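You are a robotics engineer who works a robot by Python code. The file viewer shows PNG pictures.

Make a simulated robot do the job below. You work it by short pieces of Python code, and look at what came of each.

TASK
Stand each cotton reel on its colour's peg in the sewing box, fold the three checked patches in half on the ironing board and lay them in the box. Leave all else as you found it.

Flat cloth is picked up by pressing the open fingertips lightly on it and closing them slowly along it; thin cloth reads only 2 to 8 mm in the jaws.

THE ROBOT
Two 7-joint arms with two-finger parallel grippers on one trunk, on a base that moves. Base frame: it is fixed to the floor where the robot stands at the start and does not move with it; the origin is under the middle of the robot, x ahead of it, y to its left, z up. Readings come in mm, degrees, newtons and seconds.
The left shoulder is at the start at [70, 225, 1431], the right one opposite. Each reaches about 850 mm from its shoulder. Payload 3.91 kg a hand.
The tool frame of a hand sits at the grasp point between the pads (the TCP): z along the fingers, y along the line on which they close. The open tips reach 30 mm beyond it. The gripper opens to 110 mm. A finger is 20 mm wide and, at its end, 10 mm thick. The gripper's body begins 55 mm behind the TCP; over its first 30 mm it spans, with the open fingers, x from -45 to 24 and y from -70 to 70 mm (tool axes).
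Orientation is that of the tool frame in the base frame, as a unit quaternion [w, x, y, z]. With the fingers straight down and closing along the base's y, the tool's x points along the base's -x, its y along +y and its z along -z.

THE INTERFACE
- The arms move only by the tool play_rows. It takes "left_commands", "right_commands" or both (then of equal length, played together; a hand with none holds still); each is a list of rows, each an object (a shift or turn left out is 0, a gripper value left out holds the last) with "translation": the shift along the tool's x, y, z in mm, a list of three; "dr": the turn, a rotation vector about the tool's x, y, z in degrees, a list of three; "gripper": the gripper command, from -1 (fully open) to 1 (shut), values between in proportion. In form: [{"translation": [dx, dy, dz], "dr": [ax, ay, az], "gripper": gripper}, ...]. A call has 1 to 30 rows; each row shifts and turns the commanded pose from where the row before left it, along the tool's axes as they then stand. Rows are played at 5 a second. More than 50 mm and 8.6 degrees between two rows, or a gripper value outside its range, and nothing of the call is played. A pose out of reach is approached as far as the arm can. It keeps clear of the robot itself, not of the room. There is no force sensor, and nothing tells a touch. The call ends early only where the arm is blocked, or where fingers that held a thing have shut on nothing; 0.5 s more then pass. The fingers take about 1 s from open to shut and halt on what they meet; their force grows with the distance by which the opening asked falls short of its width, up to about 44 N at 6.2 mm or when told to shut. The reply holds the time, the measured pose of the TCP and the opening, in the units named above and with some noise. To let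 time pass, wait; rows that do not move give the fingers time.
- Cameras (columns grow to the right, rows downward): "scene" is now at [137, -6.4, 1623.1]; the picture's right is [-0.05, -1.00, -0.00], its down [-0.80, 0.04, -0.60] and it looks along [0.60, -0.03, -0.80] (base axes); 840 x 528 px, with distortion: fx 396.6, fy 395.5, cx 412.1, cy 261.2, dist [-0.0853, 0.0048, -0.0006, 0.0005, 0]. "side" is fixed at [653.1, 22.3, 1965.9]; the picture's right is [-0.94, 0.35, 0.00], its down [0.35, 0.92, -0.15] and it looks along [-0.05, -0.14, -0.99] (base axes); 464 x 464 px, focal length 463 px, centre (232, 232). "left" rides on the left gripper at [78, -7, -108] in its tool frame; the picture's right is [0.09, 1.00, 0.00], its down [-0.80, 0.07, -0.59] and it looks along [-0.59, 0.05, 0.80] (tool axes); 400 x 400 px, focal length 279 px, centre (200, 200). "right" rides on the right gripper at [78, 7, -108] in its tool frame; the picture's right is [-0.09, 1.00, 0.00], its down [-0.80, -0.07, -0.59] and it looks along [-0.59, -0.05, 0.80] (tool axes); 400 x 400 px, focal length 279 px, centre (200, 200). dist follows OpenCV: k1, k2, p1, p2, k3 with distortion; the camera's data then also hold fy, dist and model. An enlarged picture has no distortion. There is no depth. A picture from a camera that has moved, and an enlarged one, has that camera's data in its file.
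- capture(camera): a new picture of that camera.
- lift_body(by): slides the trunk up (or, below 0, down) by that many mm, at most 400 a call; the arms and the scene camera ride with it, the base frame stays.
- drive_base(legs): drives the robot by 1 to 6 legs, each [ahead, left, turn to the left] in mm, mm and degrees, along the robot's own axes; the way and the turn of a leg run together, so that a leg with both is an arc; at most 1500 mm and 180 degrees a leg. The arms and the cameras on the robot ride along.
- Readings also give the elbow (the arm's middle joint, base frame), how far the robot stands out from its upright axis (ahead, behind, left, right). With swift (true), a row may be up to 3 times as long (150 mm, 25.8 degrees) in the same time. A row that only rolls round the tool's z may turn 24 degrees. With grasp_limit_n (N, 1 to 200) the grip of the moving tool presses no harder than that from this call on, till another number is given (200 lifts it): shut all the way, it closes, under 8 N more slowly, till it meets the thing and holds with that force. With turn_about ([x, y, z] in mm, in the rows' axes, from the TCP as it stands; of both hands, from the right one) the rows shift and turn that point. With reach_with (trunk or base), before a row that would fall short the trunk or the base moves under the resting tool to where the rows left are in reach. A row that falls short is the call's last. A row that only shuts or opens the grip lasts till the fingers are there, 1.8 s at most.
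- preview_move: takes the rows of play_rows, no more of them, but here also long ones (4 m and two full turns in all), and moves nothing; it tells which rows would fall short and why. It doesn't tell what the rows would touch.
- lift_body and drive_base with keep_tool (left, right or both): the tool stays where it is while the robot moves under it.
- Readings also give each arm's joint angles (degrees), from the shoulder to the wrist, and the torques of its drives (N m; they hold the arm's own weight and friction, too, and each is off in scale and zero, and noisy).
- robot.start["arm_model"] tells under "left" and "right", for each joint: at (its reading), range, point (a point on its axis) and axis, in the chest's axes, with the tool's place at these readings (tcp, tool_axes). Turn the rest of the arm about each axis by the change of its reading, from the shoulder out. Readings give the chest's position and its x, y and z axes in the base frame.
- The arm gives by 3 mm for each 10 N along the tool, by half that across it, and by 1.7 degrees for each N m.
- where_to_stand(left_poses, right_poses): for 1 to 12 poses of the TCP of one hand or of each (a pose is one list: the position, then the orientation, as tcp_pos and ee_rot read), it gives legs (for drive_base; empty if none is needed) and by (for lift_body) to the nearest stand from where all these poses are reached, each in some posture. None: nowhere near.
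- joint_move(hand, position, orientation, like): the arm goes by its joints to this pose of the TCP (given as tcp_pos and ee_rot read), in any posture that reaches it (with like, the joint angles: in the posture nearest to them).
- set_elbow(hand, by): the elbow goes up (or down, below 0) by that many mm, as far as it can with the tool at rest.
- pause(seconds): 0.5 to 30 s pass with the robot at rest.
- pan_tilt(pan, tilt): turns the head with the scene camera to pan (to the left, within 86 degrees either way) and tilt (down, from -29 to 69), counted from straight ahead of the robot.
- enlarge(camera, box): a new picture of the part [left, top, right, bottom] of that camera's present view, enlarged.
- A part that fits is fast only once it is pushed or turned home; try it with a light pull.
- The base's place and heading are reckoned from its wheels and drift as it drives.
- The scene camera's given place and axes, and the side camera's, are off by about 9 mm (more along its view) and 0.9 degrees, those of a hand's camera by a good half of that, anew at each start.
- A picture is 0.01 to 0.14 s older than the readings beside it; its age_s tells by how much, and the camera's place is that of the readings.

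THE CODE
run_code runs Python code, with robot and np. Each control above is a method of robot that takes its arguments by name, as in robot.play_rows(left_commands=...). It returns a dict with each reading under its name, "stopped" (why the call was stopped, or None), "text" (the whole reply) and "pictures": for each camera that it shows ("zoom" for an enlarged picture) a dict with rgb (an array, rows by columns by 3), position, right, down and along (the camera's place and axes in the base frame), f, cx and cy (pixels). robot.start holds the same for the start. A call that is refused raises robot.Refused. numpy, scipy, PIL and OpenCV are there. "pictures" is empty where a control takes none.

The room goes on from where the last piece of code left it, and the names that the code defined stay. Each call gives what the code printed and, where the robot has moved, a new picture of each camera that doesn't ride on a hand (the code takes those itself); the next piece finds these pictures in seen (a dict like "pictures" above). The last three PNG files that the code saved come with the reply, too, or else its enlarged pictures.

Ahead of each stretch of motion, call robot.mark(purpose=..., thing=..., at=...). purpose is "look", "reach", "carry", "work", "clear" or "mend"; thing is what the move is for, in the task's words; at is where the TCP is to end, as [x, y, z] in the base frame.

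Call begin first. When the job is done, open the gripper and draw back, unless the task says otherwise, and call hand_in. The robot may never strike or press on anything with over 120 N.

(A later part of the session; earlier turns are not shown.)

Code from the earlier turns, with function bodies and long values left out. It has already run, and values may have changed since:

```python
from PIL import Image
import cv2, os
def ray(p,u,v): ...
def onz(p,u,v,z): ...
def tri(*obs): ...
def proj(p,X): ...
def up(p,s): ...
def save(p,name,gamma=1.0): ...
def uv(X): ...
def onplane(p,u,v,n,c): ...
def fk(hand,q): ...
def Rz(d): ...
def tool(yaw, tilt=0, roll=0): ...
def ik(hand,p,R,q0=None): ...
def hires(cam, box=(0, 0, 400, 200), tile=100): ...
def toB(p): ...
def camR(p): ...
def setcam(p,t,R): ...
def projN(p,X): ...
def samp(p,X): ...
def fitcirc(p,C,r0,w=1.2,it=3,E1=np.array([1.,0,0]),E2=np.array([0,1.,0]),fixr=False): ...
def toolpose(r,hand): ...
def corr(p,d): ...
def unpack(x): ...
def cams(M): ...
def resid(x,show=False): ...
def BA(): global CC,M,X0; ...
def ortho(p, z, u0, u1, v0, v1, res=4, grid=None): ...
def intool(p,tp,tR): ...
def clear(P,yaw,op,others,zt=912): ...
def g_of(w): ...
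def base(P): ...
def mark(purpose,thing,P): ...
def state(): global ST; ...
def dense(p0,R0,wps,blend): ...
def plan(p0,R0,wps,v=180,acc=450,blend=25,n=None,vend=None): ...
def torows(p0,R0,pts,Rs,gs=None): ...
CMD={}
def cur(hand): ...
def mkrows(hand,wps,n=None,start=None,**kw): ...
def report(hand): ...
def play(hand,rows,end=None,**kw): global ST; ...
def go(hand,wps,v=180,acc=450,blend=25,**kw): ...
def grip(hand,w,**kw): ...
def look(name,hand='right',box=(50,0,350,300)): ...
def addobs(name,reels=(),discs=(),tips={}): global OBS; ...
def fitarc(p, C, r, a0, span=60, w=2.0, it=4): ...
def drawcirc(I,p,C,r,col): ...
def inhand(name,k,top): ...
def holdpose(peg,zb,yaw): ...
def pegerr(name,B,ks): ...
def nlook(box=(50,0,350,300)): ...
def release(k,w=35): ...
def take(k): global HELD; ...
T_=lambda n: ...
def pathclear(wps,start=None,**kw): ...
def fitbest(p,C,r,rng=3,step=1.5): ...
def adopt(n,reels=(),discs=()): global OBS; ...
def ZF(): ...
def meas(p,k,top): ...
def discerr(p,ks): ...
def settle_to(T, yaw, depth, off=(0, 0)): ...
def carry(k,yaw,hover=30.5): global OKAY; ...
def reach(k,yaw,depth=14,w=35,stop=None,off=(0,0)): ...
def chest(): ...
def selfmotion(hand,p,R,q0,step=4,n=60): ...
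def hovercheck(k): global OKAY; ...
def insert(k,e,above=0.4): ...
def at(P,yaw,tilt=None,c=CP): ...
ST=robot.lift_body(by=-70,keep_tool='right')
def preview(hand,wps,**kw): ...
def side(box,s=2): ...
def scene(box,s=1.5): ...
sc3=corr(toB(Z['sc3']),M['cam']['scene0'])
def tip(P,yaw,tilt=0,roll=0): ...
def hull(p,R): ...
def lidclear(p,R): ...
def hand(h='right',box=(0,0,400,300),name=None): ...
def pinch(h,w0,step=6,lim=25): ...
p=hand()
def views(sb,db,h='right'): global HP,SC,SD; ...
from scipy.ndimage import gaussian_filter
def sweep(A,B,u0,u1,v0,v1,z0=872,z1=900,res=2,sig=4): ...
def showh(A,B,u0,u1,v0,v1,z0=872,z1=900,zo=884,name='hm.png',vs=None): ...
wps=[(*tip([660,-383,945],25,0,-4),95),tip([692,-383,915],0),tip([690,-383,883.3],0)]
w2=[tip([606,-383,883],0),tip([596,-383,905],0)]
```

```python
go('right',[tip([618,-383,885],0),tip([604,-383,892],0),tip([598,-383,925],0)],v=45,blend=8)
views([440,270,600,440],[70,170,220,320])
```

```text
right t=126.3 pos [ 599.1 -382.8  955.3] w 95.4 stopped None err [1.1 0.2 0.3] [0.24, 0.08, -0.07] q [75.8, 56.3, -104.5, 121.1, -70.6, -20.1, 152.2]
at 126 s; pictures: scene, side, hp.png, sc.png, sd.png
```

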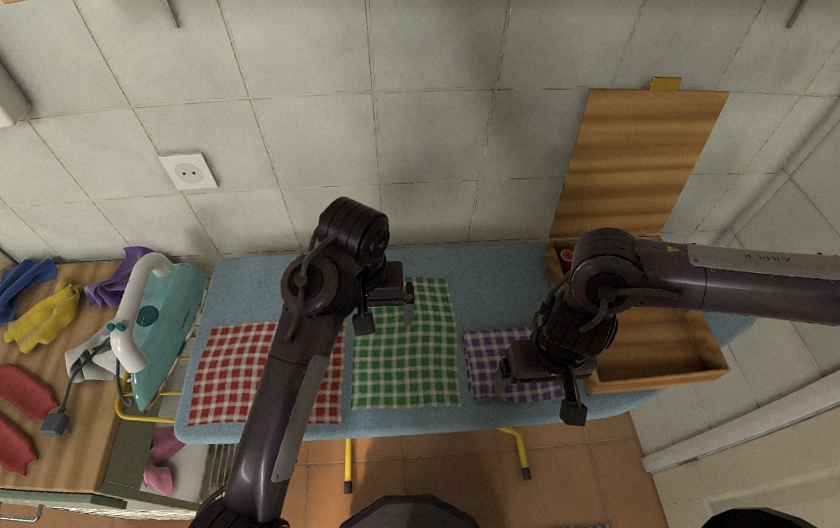

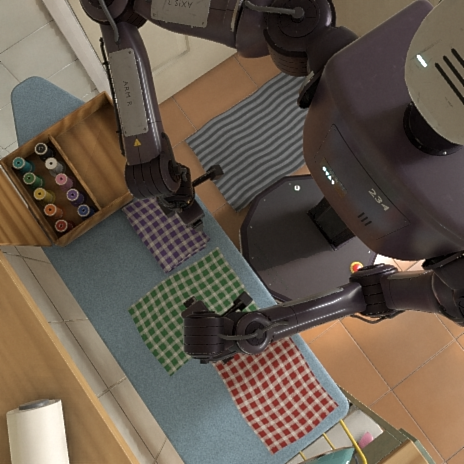

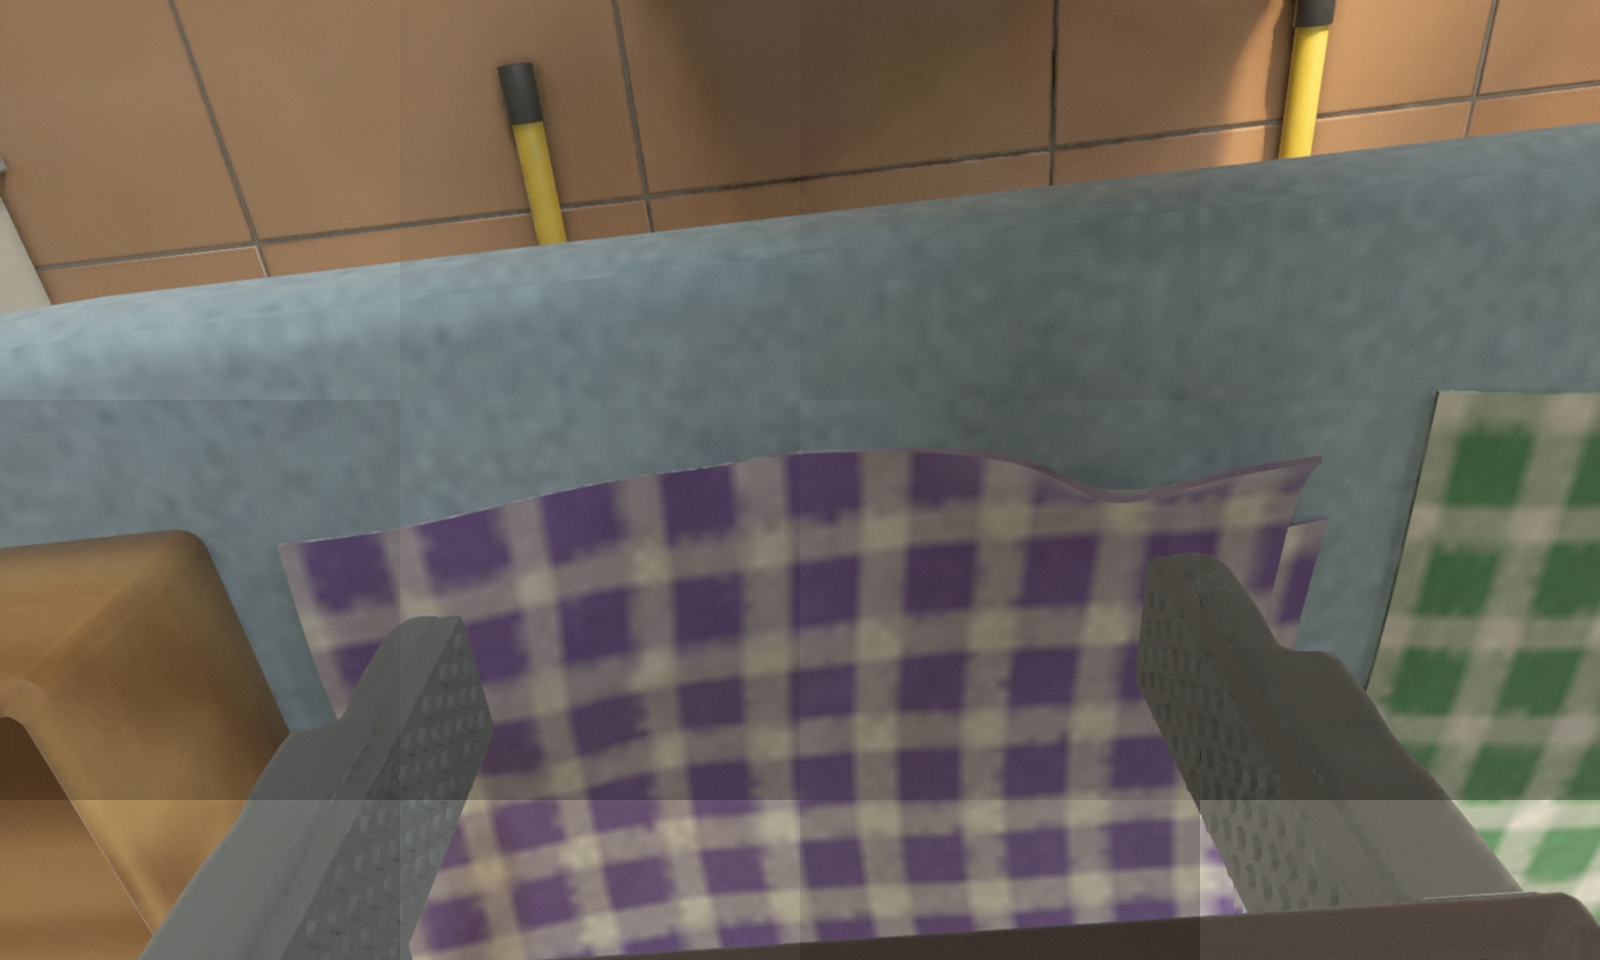

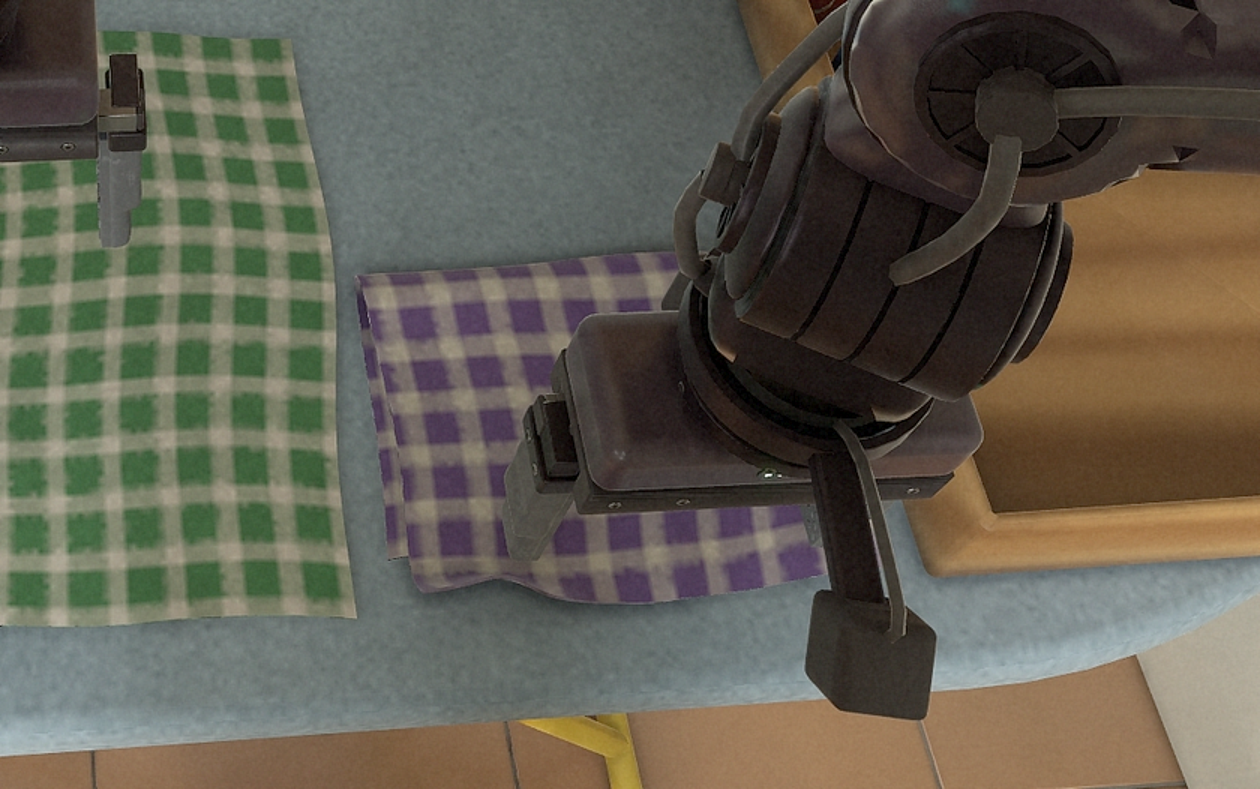

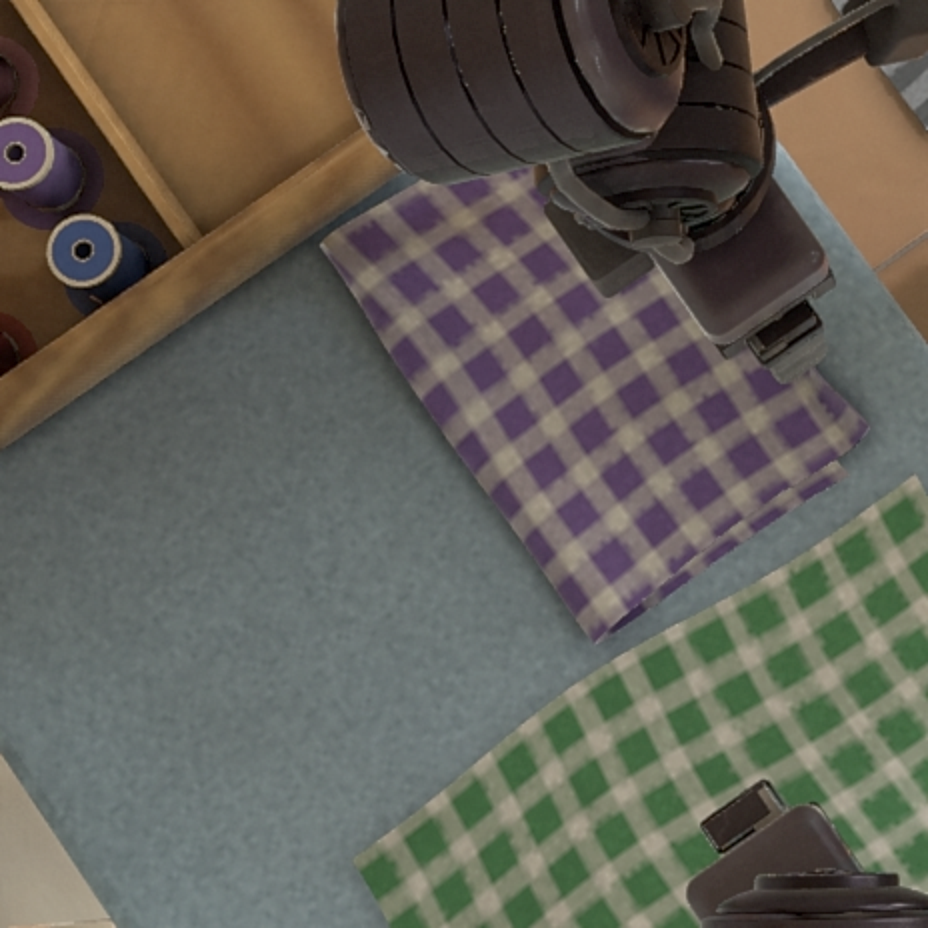

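```python
print('purple top edge',[onz(HP,*a,882) for a in [(280,545),(800,453),(1320,458)]],'bottom L',onz(HP,1327,519,880))
vg=-186
a1=[(*tip([790,-170,960],-65),45),tip([818,vg,925],-90),tip([818,vg,890],-90)]
fold=[tip([815,vg,905],-90,0,4),tip([787,vg,945],-90,0,12),tip([735,vg,955],-90,0,22),tip([693,vg,935],-90,0,28),tip([667,vg,897],-90,0,30)]
sw=[tip([645,vg,930],-80,0,22),tip([680,vg,935],-25,0,4),tip([703,vg,912],0),tip([701,vg,883.3],0),tip([630,vg,885],0),tip([610,vg,925],0)]
print(preview('left',a1),pathclear(a1,start=cur('left')))
print(preview('left',a1+fold+sw))
cp,cR=chest(); q=ST['left_joint angles']
for w in a1+fold+sw:
    q,e_=ik('left',cR.T@(w[0]-cp),cR.T@w[1],q); print(q,round(e_,1),cp+cR@fk('left',q)[2][3])
```

```text
purple top edge [array([ 593.2, -474.7,  882. ]), array([ 585.3, -381.8,  882. ]), array([ 594.3, -294.1,  882. ])] bottom L [ 606.4 -290.   880. ]
  preview: every row is in reach
True 47.0
  preview: left hand would fall short: row 19, 20, 21, 22, 23, 24, 25, 26, 27, 28, 29, 30 (row 19: the arm would meet the robot's body; short by 3.0 mm and 6.0 degrees; another posture of the arm reaches the last pose; with reach_with the robot looks for a place from which the rows are in reach)
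False
[  25.2  -12.1  -21.4   77.4   -4.6 -105.2  -36. ] 0.0 [ 471.1  -19.6 1105.3]
[ 31.1 -13.9 -19.2  62.8 -12.3 -96.7 -54.2] 0.0 [ 496.   -28.3 1123.3]
[ 33.2 -12.6 -18.2  55.1 -27.8 -90.3 -40.1] 0.0 [ 505.6  -21.3 1128. ]
[ 31.6 -10.8 -19.2  60.8 -40.2 -90.4 -27.8] 0.0 [ 500.   -12.5 1121.5]
[ 20.8  -7.  -26.1  83.3 -28.5 -94.9 -34.6] 0.0 [ 452.4    5.1 1090.5]
[ 14.1   6.  -40.6 101.4 -22.1 -91.8 -26.8] 0.0 [ 418.2   68.6 1074.6]
[ 17.6  18.8 -57.7 108.1 -16.3 -86.7 -14. ] 0.0 [ 428.1  131.1 1088.8]
[ 24.4  24.5 -73.2 106.9 -10.2 -81.8  -5.1] 0.0 [ 451.7  157.3 1108. ]
[ 13.7  16.8 -60.3 110.6  -5.9 -95.4 -13. ] 0.0 [ 409.3  120.6 1080. ]
[  12.5   -1.4  -42.1   96.    11.5 -107.7    5.7] 0.0 [ 409.4   29.7 1072.2]
[  13.    -4.6  -37.8   89.1   19.8 -102.9   18.6] 0.0 [ 412.7   14.  1074.7]
[ 11.4  -5.2 -37.1  85.7  19.6 -98.4  18.1] 0.0 [ 404.8   11.3 1072.9]
[   3.     1.6  -44.    98.8   18.4 -100.4   25.9] 0.0 [ 360.4   45.1 1062.4]
[   1.9    3.1  -44.7  107.3   12.2 -106.8   33.1] 0.0 [ 354.5   52.5 1061.8]
at 126 s; pictures: scene, side
```

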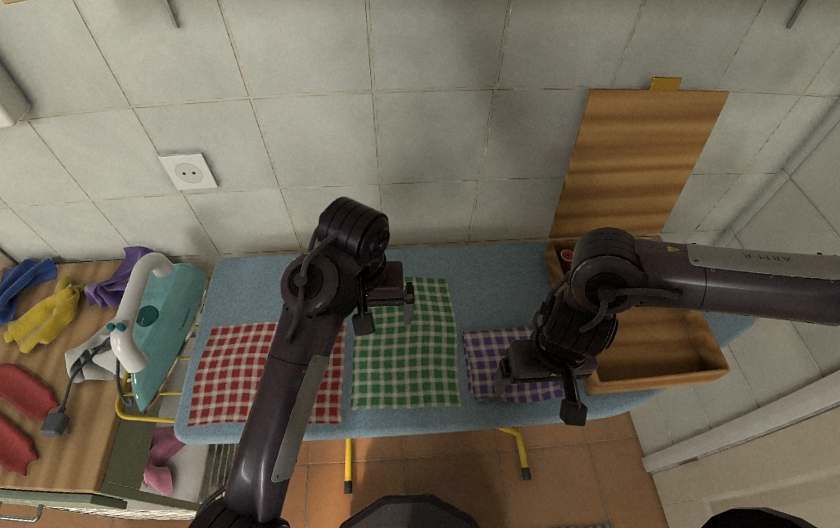

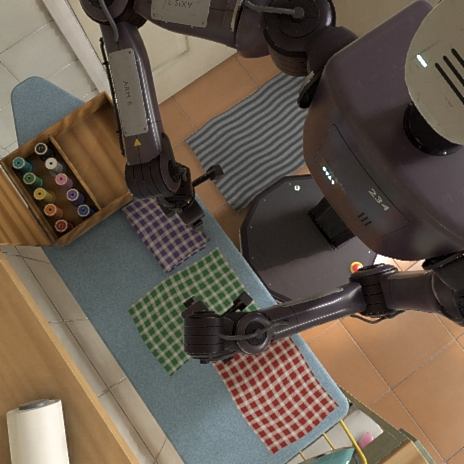

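```python
sI=scene([90,235,250,435],2); save(sI,'sc.png',0.8)
for k,a in [('sole front',(310,675)),('sole back',(412,250)),('handle top back',(205,120)),('handle front',(255,500)),('button',(190,340))]:
    print(k,onz(sc3,*a,885),onz(sc3,*a,1000))
def rows2(wl,wr,**kw):
    n=max(len(mkrows('left',wl,**kw)),len(mkrows('right',wr,**kw))); n=min(n,30) if kw.get('cap') else n
    return dict(left_commands=mkrows('left',wl,n=n,**kw),right_commands=mkrows('right',wr,n=n,**kw))
def prev2(wl,wr,**kw):
    n=min(30,max(len(mkrows('left',wl,**kw)),len(mkrows('right',wr,**kw))))
    t=robot.preview_move(left_commands=mkrows('left',wl,n=n,**kw),right_commands=mkrows('right',wr,n=n,**kw))['text']; print('  preview:',t); return t.startswith('every row')
def go2(wl,wr,**kw):
    global ST
    ST=robot.play_rows(**rows2(wl,wr,**kw))
    for h,w in (('left',wl),('right',wr)): CMD[h]=(np.array(w[-1][0],float),w[-1][1]); report(h)
    if ST['stopped'] or 'out of reach' in ST['text']: print(ST['text']); CMD.clear(); raise RuntimeError('stopped')
wl=[(*tip([670,110,965],0),45),tip([664,148,925],0)]
wr=[(*tip([700,-300,945],45),45),tip([812,-200,930],88),tip([818,vg,890],90)]
fold=[tip([815,vg,905],90,0,-4),tip([787,vg,945],90,0,-12),tip([735,vg,955],90,0,-22),tip([693,vg,935],90,0,-28),tip([667,vg,897],90,0,-30)]
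sw=[tip([645,vg,930],80,0,-22),tip([680,vg,935],25,0,-4),tip([703,vg,912],0),tip([701,vg,883.3],0),tip([630,vg,885],0),tip([610,vg,925],0)]
prev2(wl,wr); prev2(wl,wr+fold); prev2(wl,wr+fold+sw)
q=ST['right_joint angles']
for w in wr+fold+sw:
    q,e_=ik('right',cR.T@(w[0]-cp),cR.T@w[1],q); print(q,round(e_,1),cp+cR@fk('right',q)[2][3])
```

```text
sole front [581.5 262.6 885. ] [ 510.9  214.1 1000. ]
sole back [827.9 211.7 885. ] [ 718.4  171.2 1000. ]
handle top back [964.5 323.6 885. ] [ 833.4  265.4 1000. ]
handle front [687.  289.2 885. ] [ 599.8  236.4 1000. ]
button [799.8 324.3 885. ] [ 694.7  266.  1000. ]
  preview: every row is in reach
  preview: every row is in reach
  preview: every row is in reach
[  90.9   30.9 -114.8  100.2  -65.9   -3.4  113.3] 0.0 [ 595.8 -538.6 1357.3]
[  87.2    1.7 -117.4   57.8  -64.9   11.8   61.3] 0.0 [ 628.9 -391.4 1337.8]
[  79.1   -3.9 -114.2   44.3  -65.7    8.6   52.2] 0.0 [ 620.6 -361.6 1297.3]
[  81.2    1.4 -111.4   55.7  -64.9    1.2   56.8] 0.0 [ 625.  -388.9 1308.2]
[  87.6    9.6 -111.6   79.4  -63.9   -9.7   70.1] 0.0 [ 627.6 -431.6 1341.4]
[  89.3   12.7 -114.    99.   -64.3  -26.2   84.9] 0.0 [ 625.8 -448.  1350. ]
[  85.4   10.7 -117.   105.8  -66.2  -39.7   94.3] 0.0 [ 625.6 -438.2 1328.4]
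[  73.6   12.4 -114.3  104.1  -66.9  -52.1   90.7] 0.0 [ 611.8 -446.5 1269.9]
[  90.2    2.5 -121.5  108.   -69.3  -29.2  116. ] 0.0 [ 629.8 -396.4 1352.2]
[  89.2    7.8 -114.7   91.5  -68.7   -3.5  148.5] 0.0 [ 628.8 -423.1 1349.1]
[  79.6   11.7 -106.1   83.2  -70.7   -8.   161.5] 0.0 [ 621.  -442.3 1302.4]
[  74.    11.4 -103.9   79.4  -70.3  -12.3  157.6] 0.0 [ 614.2 -440.6 1274.8]
[  71.4   15.  -103.7   94.1  -72.6  -19.2  168.1] 0.0 [ 607.  -459.2 1263. ]
[ 66.9  17.7 -92.8 101.  -84.  -23.2 172. ] 3.2 [ 597.2 -472.4 1246.2]
at 126 s; pictures: scene, side, sc.png
```

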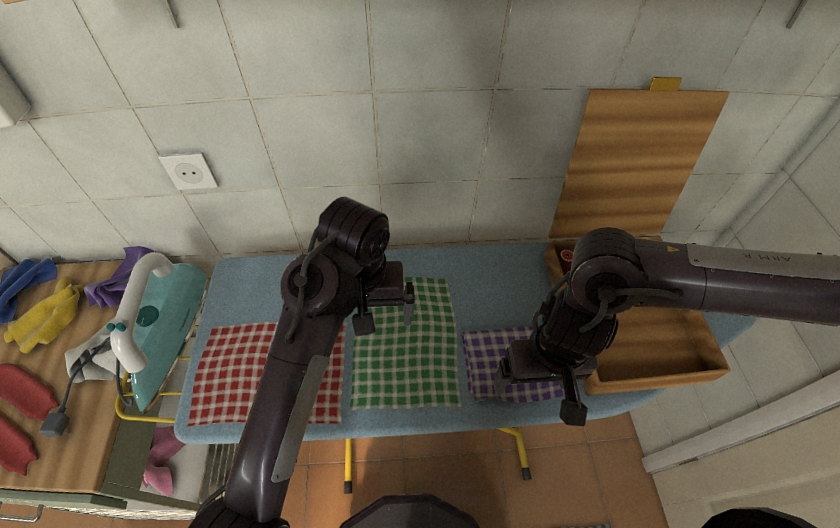

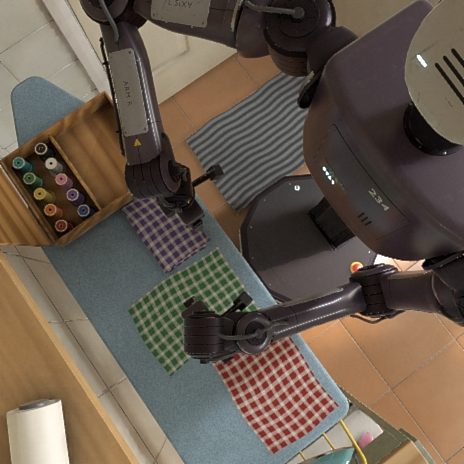

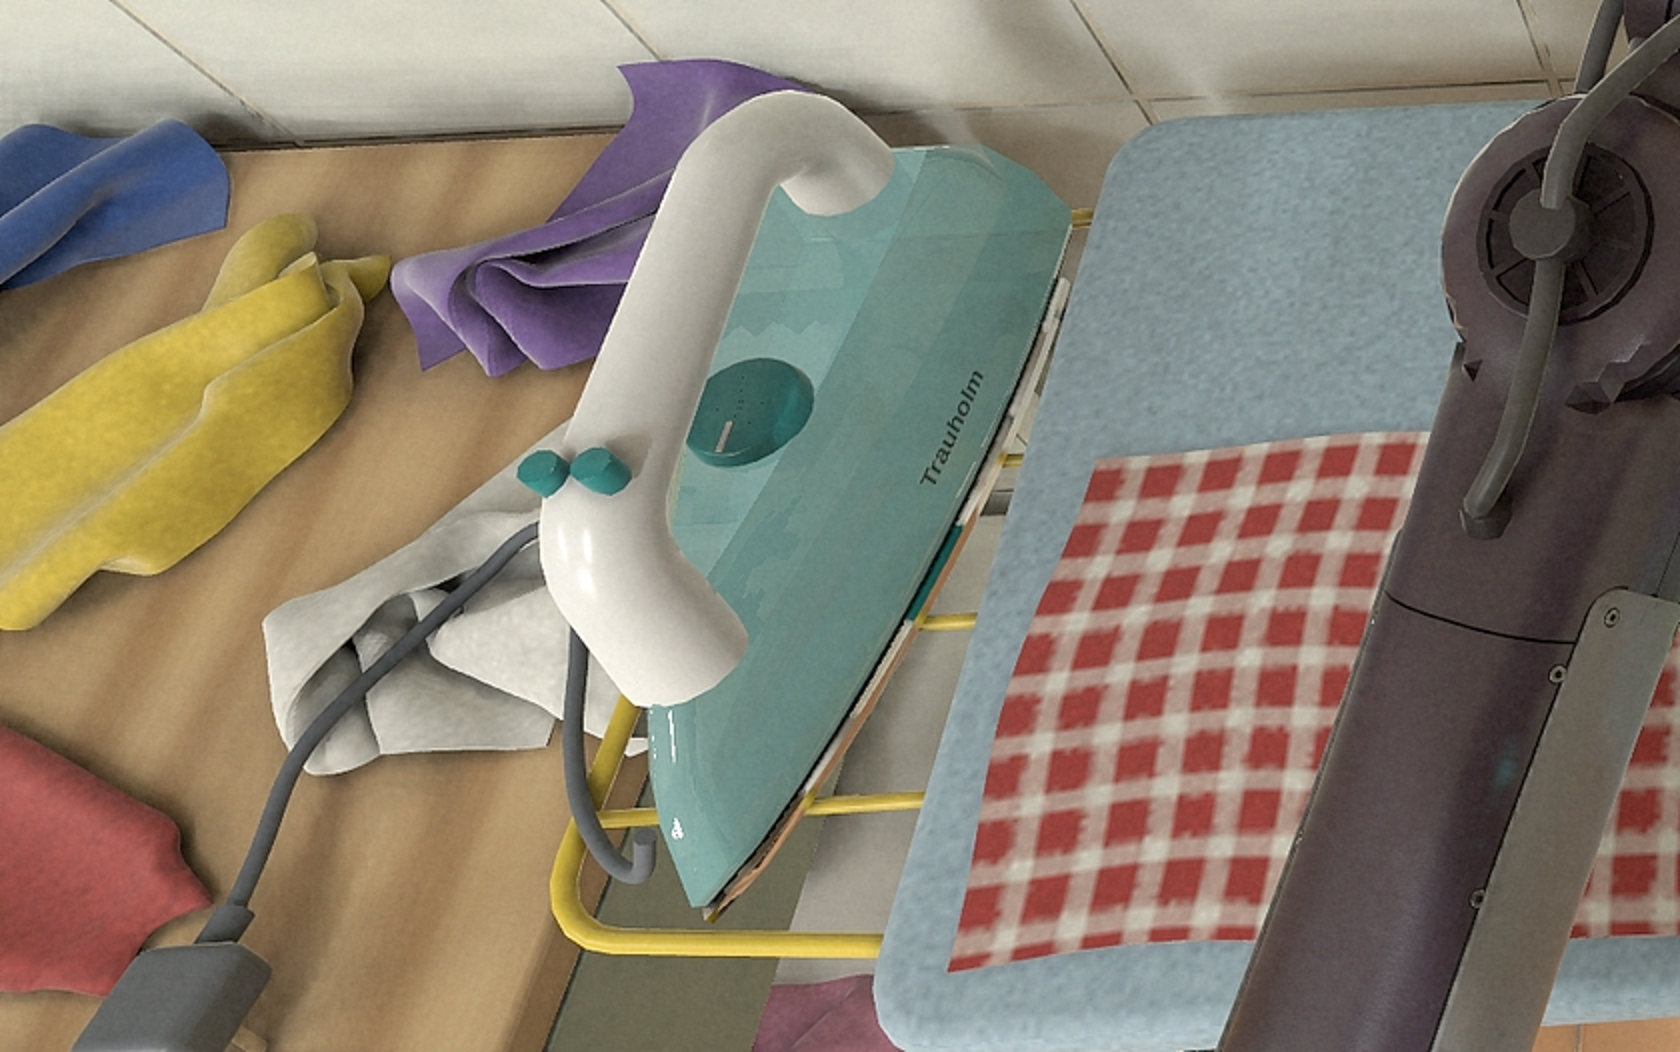

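```python
sw=[tip([645,vg,930],100,0,-22),tip([680,vg,935],155,0,-4),tip([703,vg,912],180),tip([701,vg,883.3],180),tip([630,vg,885],180),tip([610,vg,925],180)]
assert prev2(wl,wr+fold+sw)
mark('reach','green checked patch',tip([818,vg,880],90)[0])
go2(wl,wr)
p=hand(name='hp'); 
Image.fromarray(ortho(p,880.3,780,880,-250,-130,6,10)).save('o1.png')
```

```text
preview: every row is in reach
left t=127.1 pos [ 701.2 -128.  1008.2] w 45.6 stopped stopped in row 2 (left hand): the arm was blocked (arm near the robot's body); the commanded pose is now the measured one err [  37.2 -276.    53.2] [0.16, 0.33, -0.07] q [7.4, -8.8, -19.7, 104.0, -13.8, -114.9, 33.4]
right t=127.1 pos [ 600.3 -381.9  955.2] w 85.5 stopped stopped in row 2 (left hand): the arm was blocked (arm near the robot's body); the commanded pose is now the measured one err [-217.7 -195.9   35.2] [0.07, 0.53, -89.48] q [75.7, 56.0, -104.3, 120.7, -70.8, -19.7, 151.6]
time_s: 127.1
left_tcp_pos: [710.4, 57.8, 1008.2]
left_ee_rot: [-0.003, -0.13, 0.992, 0.001]
left_width: 45.6
left_joint angles: [7.4, -8.8, -19.7, 104.0, -13.8, -114.9, 33.4]
left_joint torques: [10.44, -5.54, -0.25, 6.92, 0.08, -0.02, 0.0]
left_elbow: [375.0, 98.0, 1071.0]
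right_tcp_pos: [678.7, -213.5, 955.2]
right_ee_rot: [-0.003, -0.135, 0.991, 0.003]
right_width: 85.5
right_joint angles: [75.7, 56.0, -104.3, 120.7, -70.8, -19.7, 151.6]
right_joint torques: [11.33, 0.98, 5.9, 2.8, 0.01, 0.07, -0.02]
right_elbow: [654.0, -485.0, 1311.0]
left joints allow a turn about the tool's z of: [210.0, -160.0]
right joints allow a turn about the tool's z of: [20.0, -330.0]
trunk travel left (down, up): [-856.0, 84.0]
robot x, y, heading: [297.3, -100.5, 15.1]
stands out: [490.0, 260.0, 280.0, 540.0]
chest position: [301.2, -102.2, 1361.2]
chest axes: [[0.9665, 0.2566, -0.0031], [-0.2566, 0.9665, 0.0017], [0.0034, -0.0009, 1.0]]
head pan, tilt: [-3.0, 53.1]
stopped in row 2 (left hand): the arm was blocked (arm near the robot's body); the commanded pose is now the measured one
Traceback (most recent call last):
  File "code55", line 5, in <module>
    go2(wl,wr)
    ~~~^^^^^^^
  File "code54", line 15, in go2
    if ST['stopped'] or 'out of reach' in ST['text']: print(ST['text']); CMD.clear(); raise RuntimeError('stopped')
                                                                                      ^^^^^^^^^^^^^^^^^^^^^^^^^^^^^
RuntimeError: stopped
at 127 s; pictures: scene, side
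```

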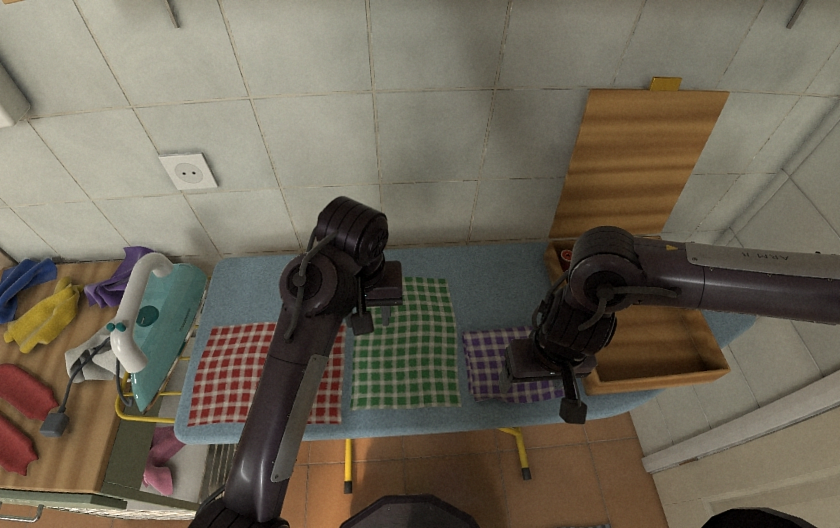

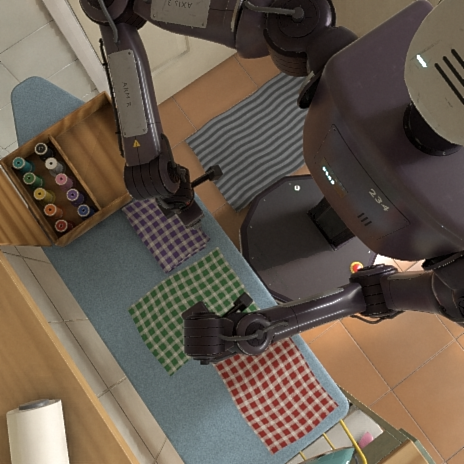

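```python
cp,cR=chest(); q0=ST['left_joint angles']; P,R,pts=fk('left',q0)
for q in selfmotion('left',P,R,q0,step=14,n=14): print(q,cp+cR@fk('left',q)[2][3])
q=q0
for w in [tip([715,-100,950],0,10),tip([690,20,945],0,8),tip([664,148,925],0),tip([664,152,880],0)]:
    q,e_=ik('left',cR.T@(w[0]-cp),cR.T@w[1],q); print('ik',q,round(e_,1),cp+cR@fk('left',q)[2][3])
```

```text
[  16.9  -46.5   26.6   92.3  -91.5 -138.9   71.3] [ 409.  -161.3 1162.7]
[  13.3  -41.5   18.5   94.2  -84.1 -133.7   69.1] [ 401.2 -143.9 1143. ]
[  10.7  -36.2   11.3   96.1  -75.7 -128.9   66. ] [ 394.4 -124.1 1125. ]
[   8.7  -31.     5.    98.   -66.5 -124.8   61.8] [ 388.8 -103.1 1109.5]
[   7.4  -26.    -0.7   99.7  -56.6 -121.5   56.9] [ 384.7  -81.8 1096.8]
[   6.7  -21.3   -5.9  101.2  -46.3 -118.9   51.4] [ 382.2  -60.8 1086.9]
[   6.4  -16.9  -10.7  102.5  -35.6 -117.    45.6] [ 381.6  -40.5 1079.5]
[   6.7  -12.7  -15.2  103.4  -24.8 -115.7   39.6] [ 383.1  -21.  1074.2]
[   7.4   -8.8  -19.7  104.   -13.8 -114.9   33.4] [ 386.9   -2.5 1070.9]
[   8.7   -5.1  -24.1  104.3   -2.8 -114.6   27.2] [ 393.1   15.1 1069.6]
[  10.4   -1.7  -28.6  104.2    8.3 -114.7   21. ] [ 401.7   31.4 1070.1]
[  12.7    1.4  -33.2  103.7   19.3 -115.2   14.8] [ 412.7   46.5 1072.4]
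[  15.5    4.3  -37.9  103.    30.1 -116.3    8.7] [ 425.8   60.4 1076.6]
[  18.8    7.   -42.9  101.9   40.8 -117.8    2.8] [ 441.    73.1 1082.9]
[  22.7    9.5  -48.2  100.6   51.2 -120.    -2.8] [ 457.9   84.6 1091.4]
[  27.1   11.7  -53.8   98.9   61.3 -122.9   -8. ] [ 476.2   95.1 1102.5]
[  32.    13.8  -60.    97.1   70.8 -126.5  -12.5] [ 495.6  104.5 1116.3]
[  37.5   15.5  -66.8   95.2   79.6 -131.   -16.3] [ 515.5  112.5 1133. ]
[  43.3   16.9  -74.1   93.3   87.7 -136.1  -19.1] [ 535.2  118.6 1152.4]
ik [   3.6    2.2  -24.6  107.6   -3.4 -100.9   28.2] 0.0 [ 367.4   53.4 1063.2]
ik [  -6.5    2.7   -6.9  116.3    4.3 -101.6    3.3] 0.0 [ 316.    62.  1061.4]
ik [  -4.8    1.3   13.3  111.     8.4 -106.8  -21.1] 0.0 [ 324.7   61.8 1061.1]
ik [ -5.8   0.9  12.8 104.8  13.4 -99.6 -25.7] 0.0 [ 319.3   59.5 1061.2]
at 127 s; pictures: none, as the robot has not moved
```

```python
wl=[(*tip([720,-108,945],0,10),45),tip([695,20,935],0,8),tip([664,148,912],0)]
assert prev2(wl,wr)
mark('reach','green checked patch',tip([818,vg,880],90)[0])
go2(wl,wr)
p=hand(name='hp'); 
Image.fromarray(ortho(p,880.3,780,880,-250,-130,6,10)).save('o1.png')
```

```text
preview: every row is in reach
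left t=130.7 pos [709.1 -78.1 972.5] w 45.2 stopped stopped in row 6 (left hand): the arm was blocked (arm near the robot's body); the commanded pose is now the measured one err [  45.1 -226.1   30.5] [-0.23, -9.69, -0.01] q [1.7, 5.1, -24.7, 109.5, 8.4, -99.9, 17.1]
right t=130.7 pos [ 657.  -336.2  966. ] w 45.6 stopped stopped in row 6 (left hand): the arm was blocked (arm near the robot's body); the commanded pose is now the measured one err [-161.  -150.2   46. ] [0.12, 0.24, -64.29] q [79.7, 43.0, -103.4, 109.9, -73.1, -14.0, 129.9]
time_s: 130.7
left_tcp_pos: [705.1, 108.1, 972.5]
left_ee_rot: [0.084, -0.13, 0.988, 0.009]
left_width: 45.2
left_joint angles: [1.7, 5.1, -24.7, 109.5, 8.4, -99.9, 17.1]
left_joint torques: [8.84, -1.58, 0.95, 7.49, 0.08, 0.14, 0.08]
left_elbow: [328.0, 159.0, 1063.0]
right_tcp_pos: [721.6, -154.7, 966.0]
right_ee_rot: [-0.001, -0.348, 0.938, 0.002]
right_width: 45.6
right_joint angles: [79.7, 43.0, -103.4, 109.9, -73.1, -14.0, 129.9]
right_joint torques: [12.77, -0.46, 6.89, 1.65, 0.21, -0.08, -0.08]
right_elbow: [691.0, -426.0, 1316.0]
left joints allow a turn about the tool's z of: [0.0, -200.0]
right joints allow a turn about the tool's z of: [40.0, -310.0]
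trunk travel left (down, up): [-856.0, 84.0]
robot x, y, heading: [297.3, -100.6, 15.1]
stands out: [480.0, 260.0, 300.0, 490.0]
chest position: [301.5, -102.5, 1361.5]
chest axes: [[0.9665, 0.2566, -0.0033], [-0.2566, 0.9665, 0.002], [0.0037, -0.001, 1.0]]
head pan, tilt: [-3.0, 53.1]
stopped in row 6 (left hand): the arm was blocked (arm near the robot's body); the commanded pose is now the measured one
Traceback (most recent call last):
  File "code57", line 5, in <module>
    go2(wl,wr)
    ~~~^^^^^^^
  File "code54", line 15, in go2
    if ST['stopped'] or 'out of reach' in ST['text']: print(ST['text']); CMD.clear(); raise RuntimeError('stopped')
                                                                                      ^^^^^^^^^^^^^^^^^^^^^^^^^^^^^
RuntimeError: stopped
at 131 s; pictures: scene, side
```

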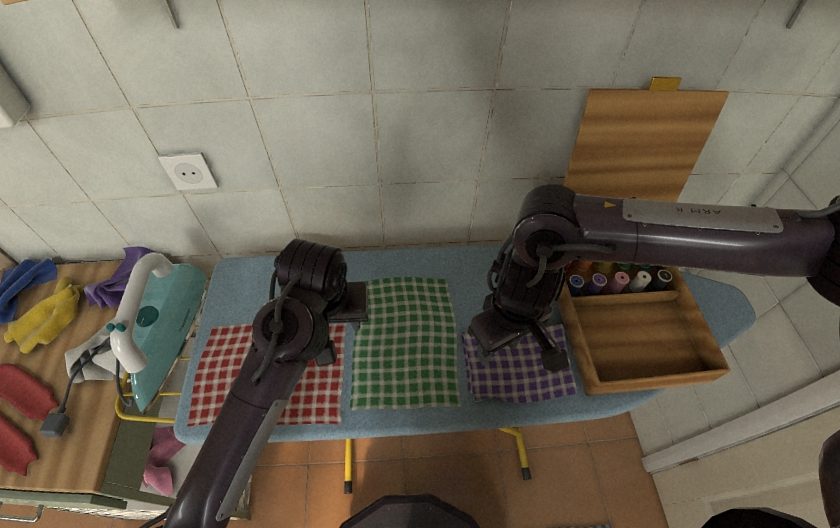

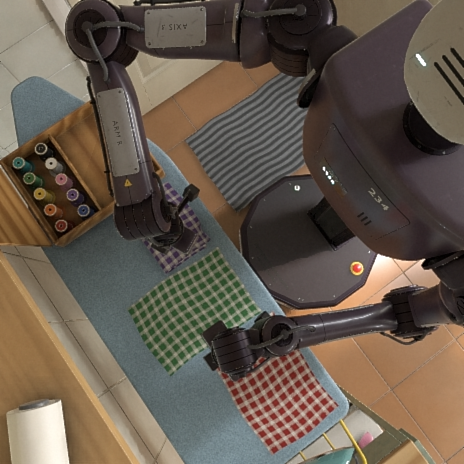

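```python
ur=664
wl=[tip([690,40,940],90,4),tip([ur,145,915],180)]
wr=[(*tip([720,-285,945],52),45),tip([812,-200,930],88),tip([818,vg,890],90)]
rfold=[tip([ur,152,880],180),tip([ur,149,905],180,0,4),tip([ur,121,945],180,0,12),tip([ur,69,955],180,0,20),tip([ur,27,935],180,0,24),tip([ur,1,897],180,0,25)]
print(tool(180,0,25)[:,2])
rsw=[tip([ur,-20,930],170,0,18),tip([ur,14,935],115,0,4),tip([ur,37,912],90),tip([ur,35,883.3],90),tip([ur,-36,885],90),tip([ur,-56,925],90)]
prev2(wl,wr); 
rpark=[tip([700,-383,950],90)]
prev2(wl+rfold,rpark); prev2(wl+rfold+rsw,rpark)
q=ST['left_joint angles']
for w in wl+rfold+rsw:
    q,e_=ik('left',cR.T@(w[0]-cp),cR.T@w[1],q); print(q,round(e_,1),cp+cR@fk('left',q)[2][3])
print('right at red crease')
for yaw,t in ((180,0),(180,-15),(180,-25),(0,0),(0,20)):
    q=np.array([79,-4,-114,44,-66,8,52+(90-yaw)]); w=tip([ur,45,880],yaw,t); q,e_=ik('right',cR.T@(w[0]-cp),cR.T@w[1],q); print(yaw,t,q,round(e_,1))
```

```text
[-0.  -0.4 -0.9]
  preview: every row is in reach
  preview: left hand would fall short: row 27, 28 (row 27: the arm would meet the robot's body; short by 28.0 mm and 5.0 degrees; another posture of the arm reaches the last pose; with reach_with the robot looks for a place from which the rows are in reach)
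  preview: left hand would fall short: row 18, 19 (row 18: the arm would meet the robot's body; short by 17.0 mm and 3.0 degrees; another posture of the arm reaches the last pose; with reach_with the robot looks for a place from which the rows are in reach)
[   0.4    9.6  -12.6  109.9   16.5 -109.8   87.1] 0.0 [ 351.8   95.7 1065.1]
[  -4.6   11.4    0.8  107.9   41.1 -107.5  140.4] 0.0 [ 326.9  109.6 1066.8]
[  -4.2    8.1    2.4  102.1   45.5 -101.7  133.4] 0.0 [ 328.6   93.4 1064. ]
[  -3.6    6.1    7.1  105.6   39.  -106.9  135.5] 0.0 [ 331.7   84.8 1062.9]
[  -1.    -0.9   14.2  110.8   26.9 -115.   140.9] 0.0 [ 344.5   50.4 1061.2]
[   2.5  -18.9   26.1  113.3    0.1 -115.   154.8] 6.0 [ 360.6  -38.5 1075.8]
[  -1.6  -10.2   10.1  109.9   34.9 -114.9  137.1] 0.0 [ 341.6    0.7 1065.1]
[  -2.   -10.5    5.5  103.5   49.1 -109.5  126.6] 0.0 [ 340.    -2.6 1065.6]
[  -2.5   -4.    -5.5  109.    37.9 -112.8  139.7] 0.0 [ 337.2   27.4 1061.8]
[  -3.2    2.9   -8.7  111.7   12.5 -112.   112.2] 0.0 [ 333.5   62.3 1061.1]
[  -7.3    2.8   -5.2  111.9    8.5 -104.5   87.4] 0.0 [ 311.9   63.1 1061.7]
[ -8.    3.   -6.5 108.   12.3 -99.9  84.9] 0.0 [ 308.2   63.8 1062. ]
[  -5.     4.5  -19.2  106.2   14.8 -100.4   95.1] 0.0 [ 323.3   67.3 1061.4]
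[  -2.3    4.7  -22.   110.4   12.1 -106.9  100.8] 0.0 [ 336.9   67.1 1061.4]
right at red crease
180 0 [  22.3  -23.   -47.2   58.9  -19.9  -87.4 -108.9] 23.5
180 -15 [ 32.8 -21.  -63.3  55.4 -40.4 -79.3 -75.2] 0.0
180 -25 [ 35.9 -17.4 -76.9  60.9 -35.1 -78.1 -68.3] 0.0
0 0 [ 22.2 -23.  -47.2  58.9 -19.9 -87.5  71. ] 23.4
0 20 [ 33.6 -18.7 -69.9  59.  -36.4 -78.9 106.7] 0.0
at 131 s; pictures: scene, side
```

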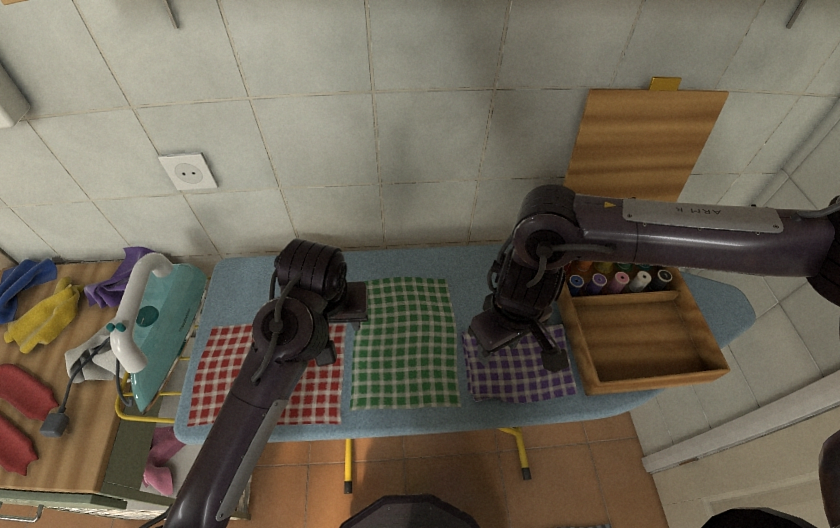

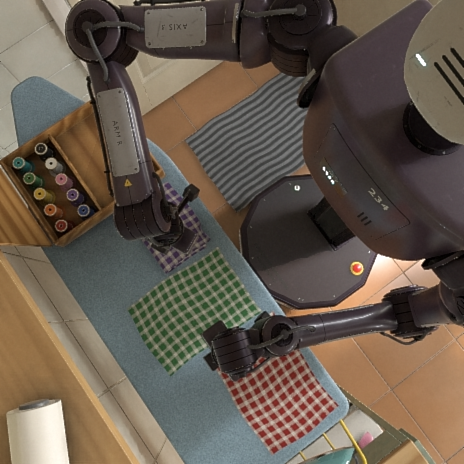

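```python
rfold=[tip([ur,152,880],180),tip([ur,149,905],180,0,-4),tip([ur,121,942],180,0,-12),tip([ur,69,950],180,0,-20),tip([ur,27,932],180,0,-24),tip([ur,1,897],180,0,-25)]
rsw=[tip([ur,-20,925],170,0,-18),tip([ur,14,928],115,0,-4),tip([ur,37,910],90),tip([ur,35,883.3],90),tip([ur,-36,885],90),tip([ur,-56,925],90)]
prev2(wl+rfold,rpark); prev2(wl+rfold+rsw,rpark)
q=ST['left_joint angles']
for w in wl+rfold+rsw:
    q,e_=ik('left',cR.T@(w[0]-cp),cR.T@w[1],q); print(q,round(e_,1),cp+cR@fk('left',q)[2][3])
```

```text
preview: left hand would fall short: row 27, 28 (row 27: joint 6, 7 at its end (1 is at the shoulder); short by 19.0 mm and 3.0 degrees; another posture of the arm reaches the last pose; with reach_with the robot looks for a place from which the rows are in reach)
  preview: left hand would fall short: row 18, 19, 20 (row 18: joint 6, 7 at its end (1 is at the shoulder); short by 11.0 mm and 2.0 degrees; another posture of the arm reaches the last pose; with reach_with the robot looks for a place from which the rows are in reach)
[   0.4    9.6  -12.6  109.9   16.5 -109.8   87.1] 0.0 [ 351.8   95.7 1065.1]
[  -4.6   11.4    0.8  107.9   41.1 -107.5  140.4] 0.0 [ 326.9  109.6 1066.8]
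[  -4.2    8.1    2.4  102.1   45.5 -101.7  133.4] 0.0 [ 328.6   93.4 1064. ]
[  -4.8   15.3   -4.5  106.5   45.7 -105.2  141.3] 0.0 [ 326.   127.9 1071.1]
[  -0.    29.5  -22.4  112.4   47.3 -112.3  158.5] 0.0 [ 349.   191.2 1096.7]
[  12.5   35.9  -45.6  111.2   51.  -115.   172. ] 15.0 [ 398.7  214.2 1119.1]
[  22.8   33.1  -62.5  103.6   61.3 -115.   172. ] 30.6 [ 440.1  198.9 1124.5]
[  27.2   27.   -71.2   94.3   67.4 -115.   172. ] 22.2 [ 462.3  169.1 1119. ]
[  22.2   28.1  -62.7  105.4   55.5 -115.   172. ] 5.4 [ 442.4  175.6 1112.3]
[  -5.9   11.7  -18.3  115.2   26.3 -104.4  109.6] 0.0 [ 319.1  104.8 1066.1]
[  -7.1    4.4   -7.2  111.5   14.2 -104.4   84.1] 0.0 [ 313.3   70.9 1062.1]
[  -7.8    3.7   -7.5  107.9   15.4 -100.    82.9] 0.0 [ 309.3   67.1 1062.1]
[  -4.8    4.8  -19.7  106.2   16.5 -100.4   94. ] 0.0 [ 324.2   68.8 1061.5]
[  -2.2    4.8  -22.3  110.4   12.7 -106.9  100.4] 0.0 [ 337.4   68.  1061.5]
at 131 s; pictures: scene, side
```

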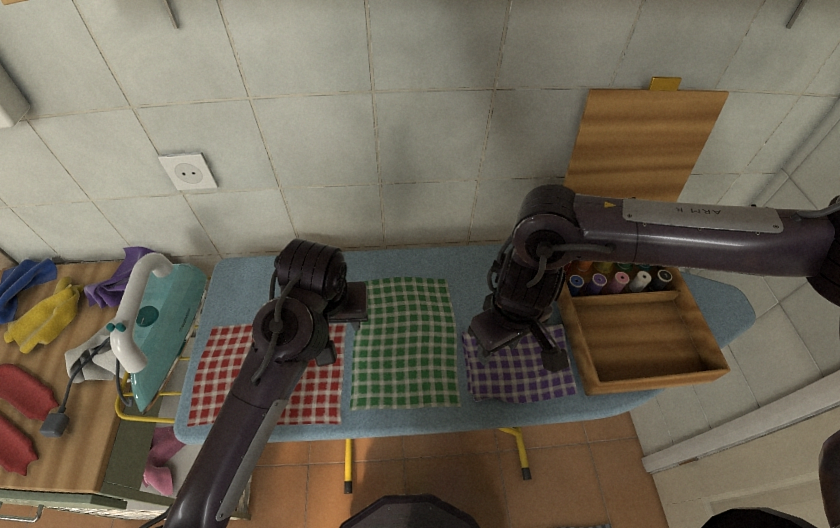

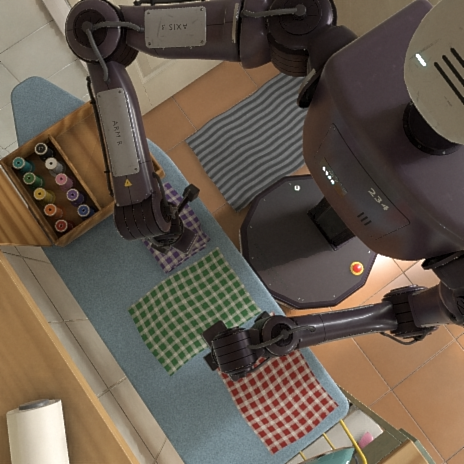

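```python
rfold=[tip([ur,152,880],180),tip([ur,149,905],180,0,0),tip([ur,121,940],180,0,-2),tip([ur,69,948],180,0,-4),tip([ur,27,930],180,0,-7),tip([ur,1,895],180,0,-10)]
rsw=[tip([ur,-15,920],170,0,-6),tip([ur,14,925],115,0,-2),tip([ur,37,910],90),tip([ur,35,883.3],90),tip([ur,-36,885],90),tip([ur,-56,925],90)]
ok=prev2(wl+rfold,rpark) and prev2(wl+rfold+rsw,rpark) and prev2(wl,wr)
assert ok
mark('reach','green checked patch',tip([818,vg,880],90)[0])
go2(wl,wr)
p=hand(name='hp'); 
Image.fromarray(ortho(p,880.3,780,880,-250,-130,6,10)).save('o1.png')
```

```text
preview: every row is in reach
  preview: every row is in reach
  preview: every row is in reach
left t=137.0 pos [662.8 146.6 945.4] w 45.2 stopped None err [-1.2  1.6  0.4] [0.0, 0.0, 0.06] q [-3.2, 19.1, -7.1, 106.9, 60.3, -111.3, 130.2]
right t=137.0 pos [ 817.6 -184.9  919.7] w 45.6 stopped None err [-0.4  1.1 -0.3] [-0.22, -0.46, -0.21] q [80.0, -2.6, -114.5, 48.0, -65.1, 7.5, 54.6]
at 137 s; pictures: scene, side, hp.png, o1.png
```

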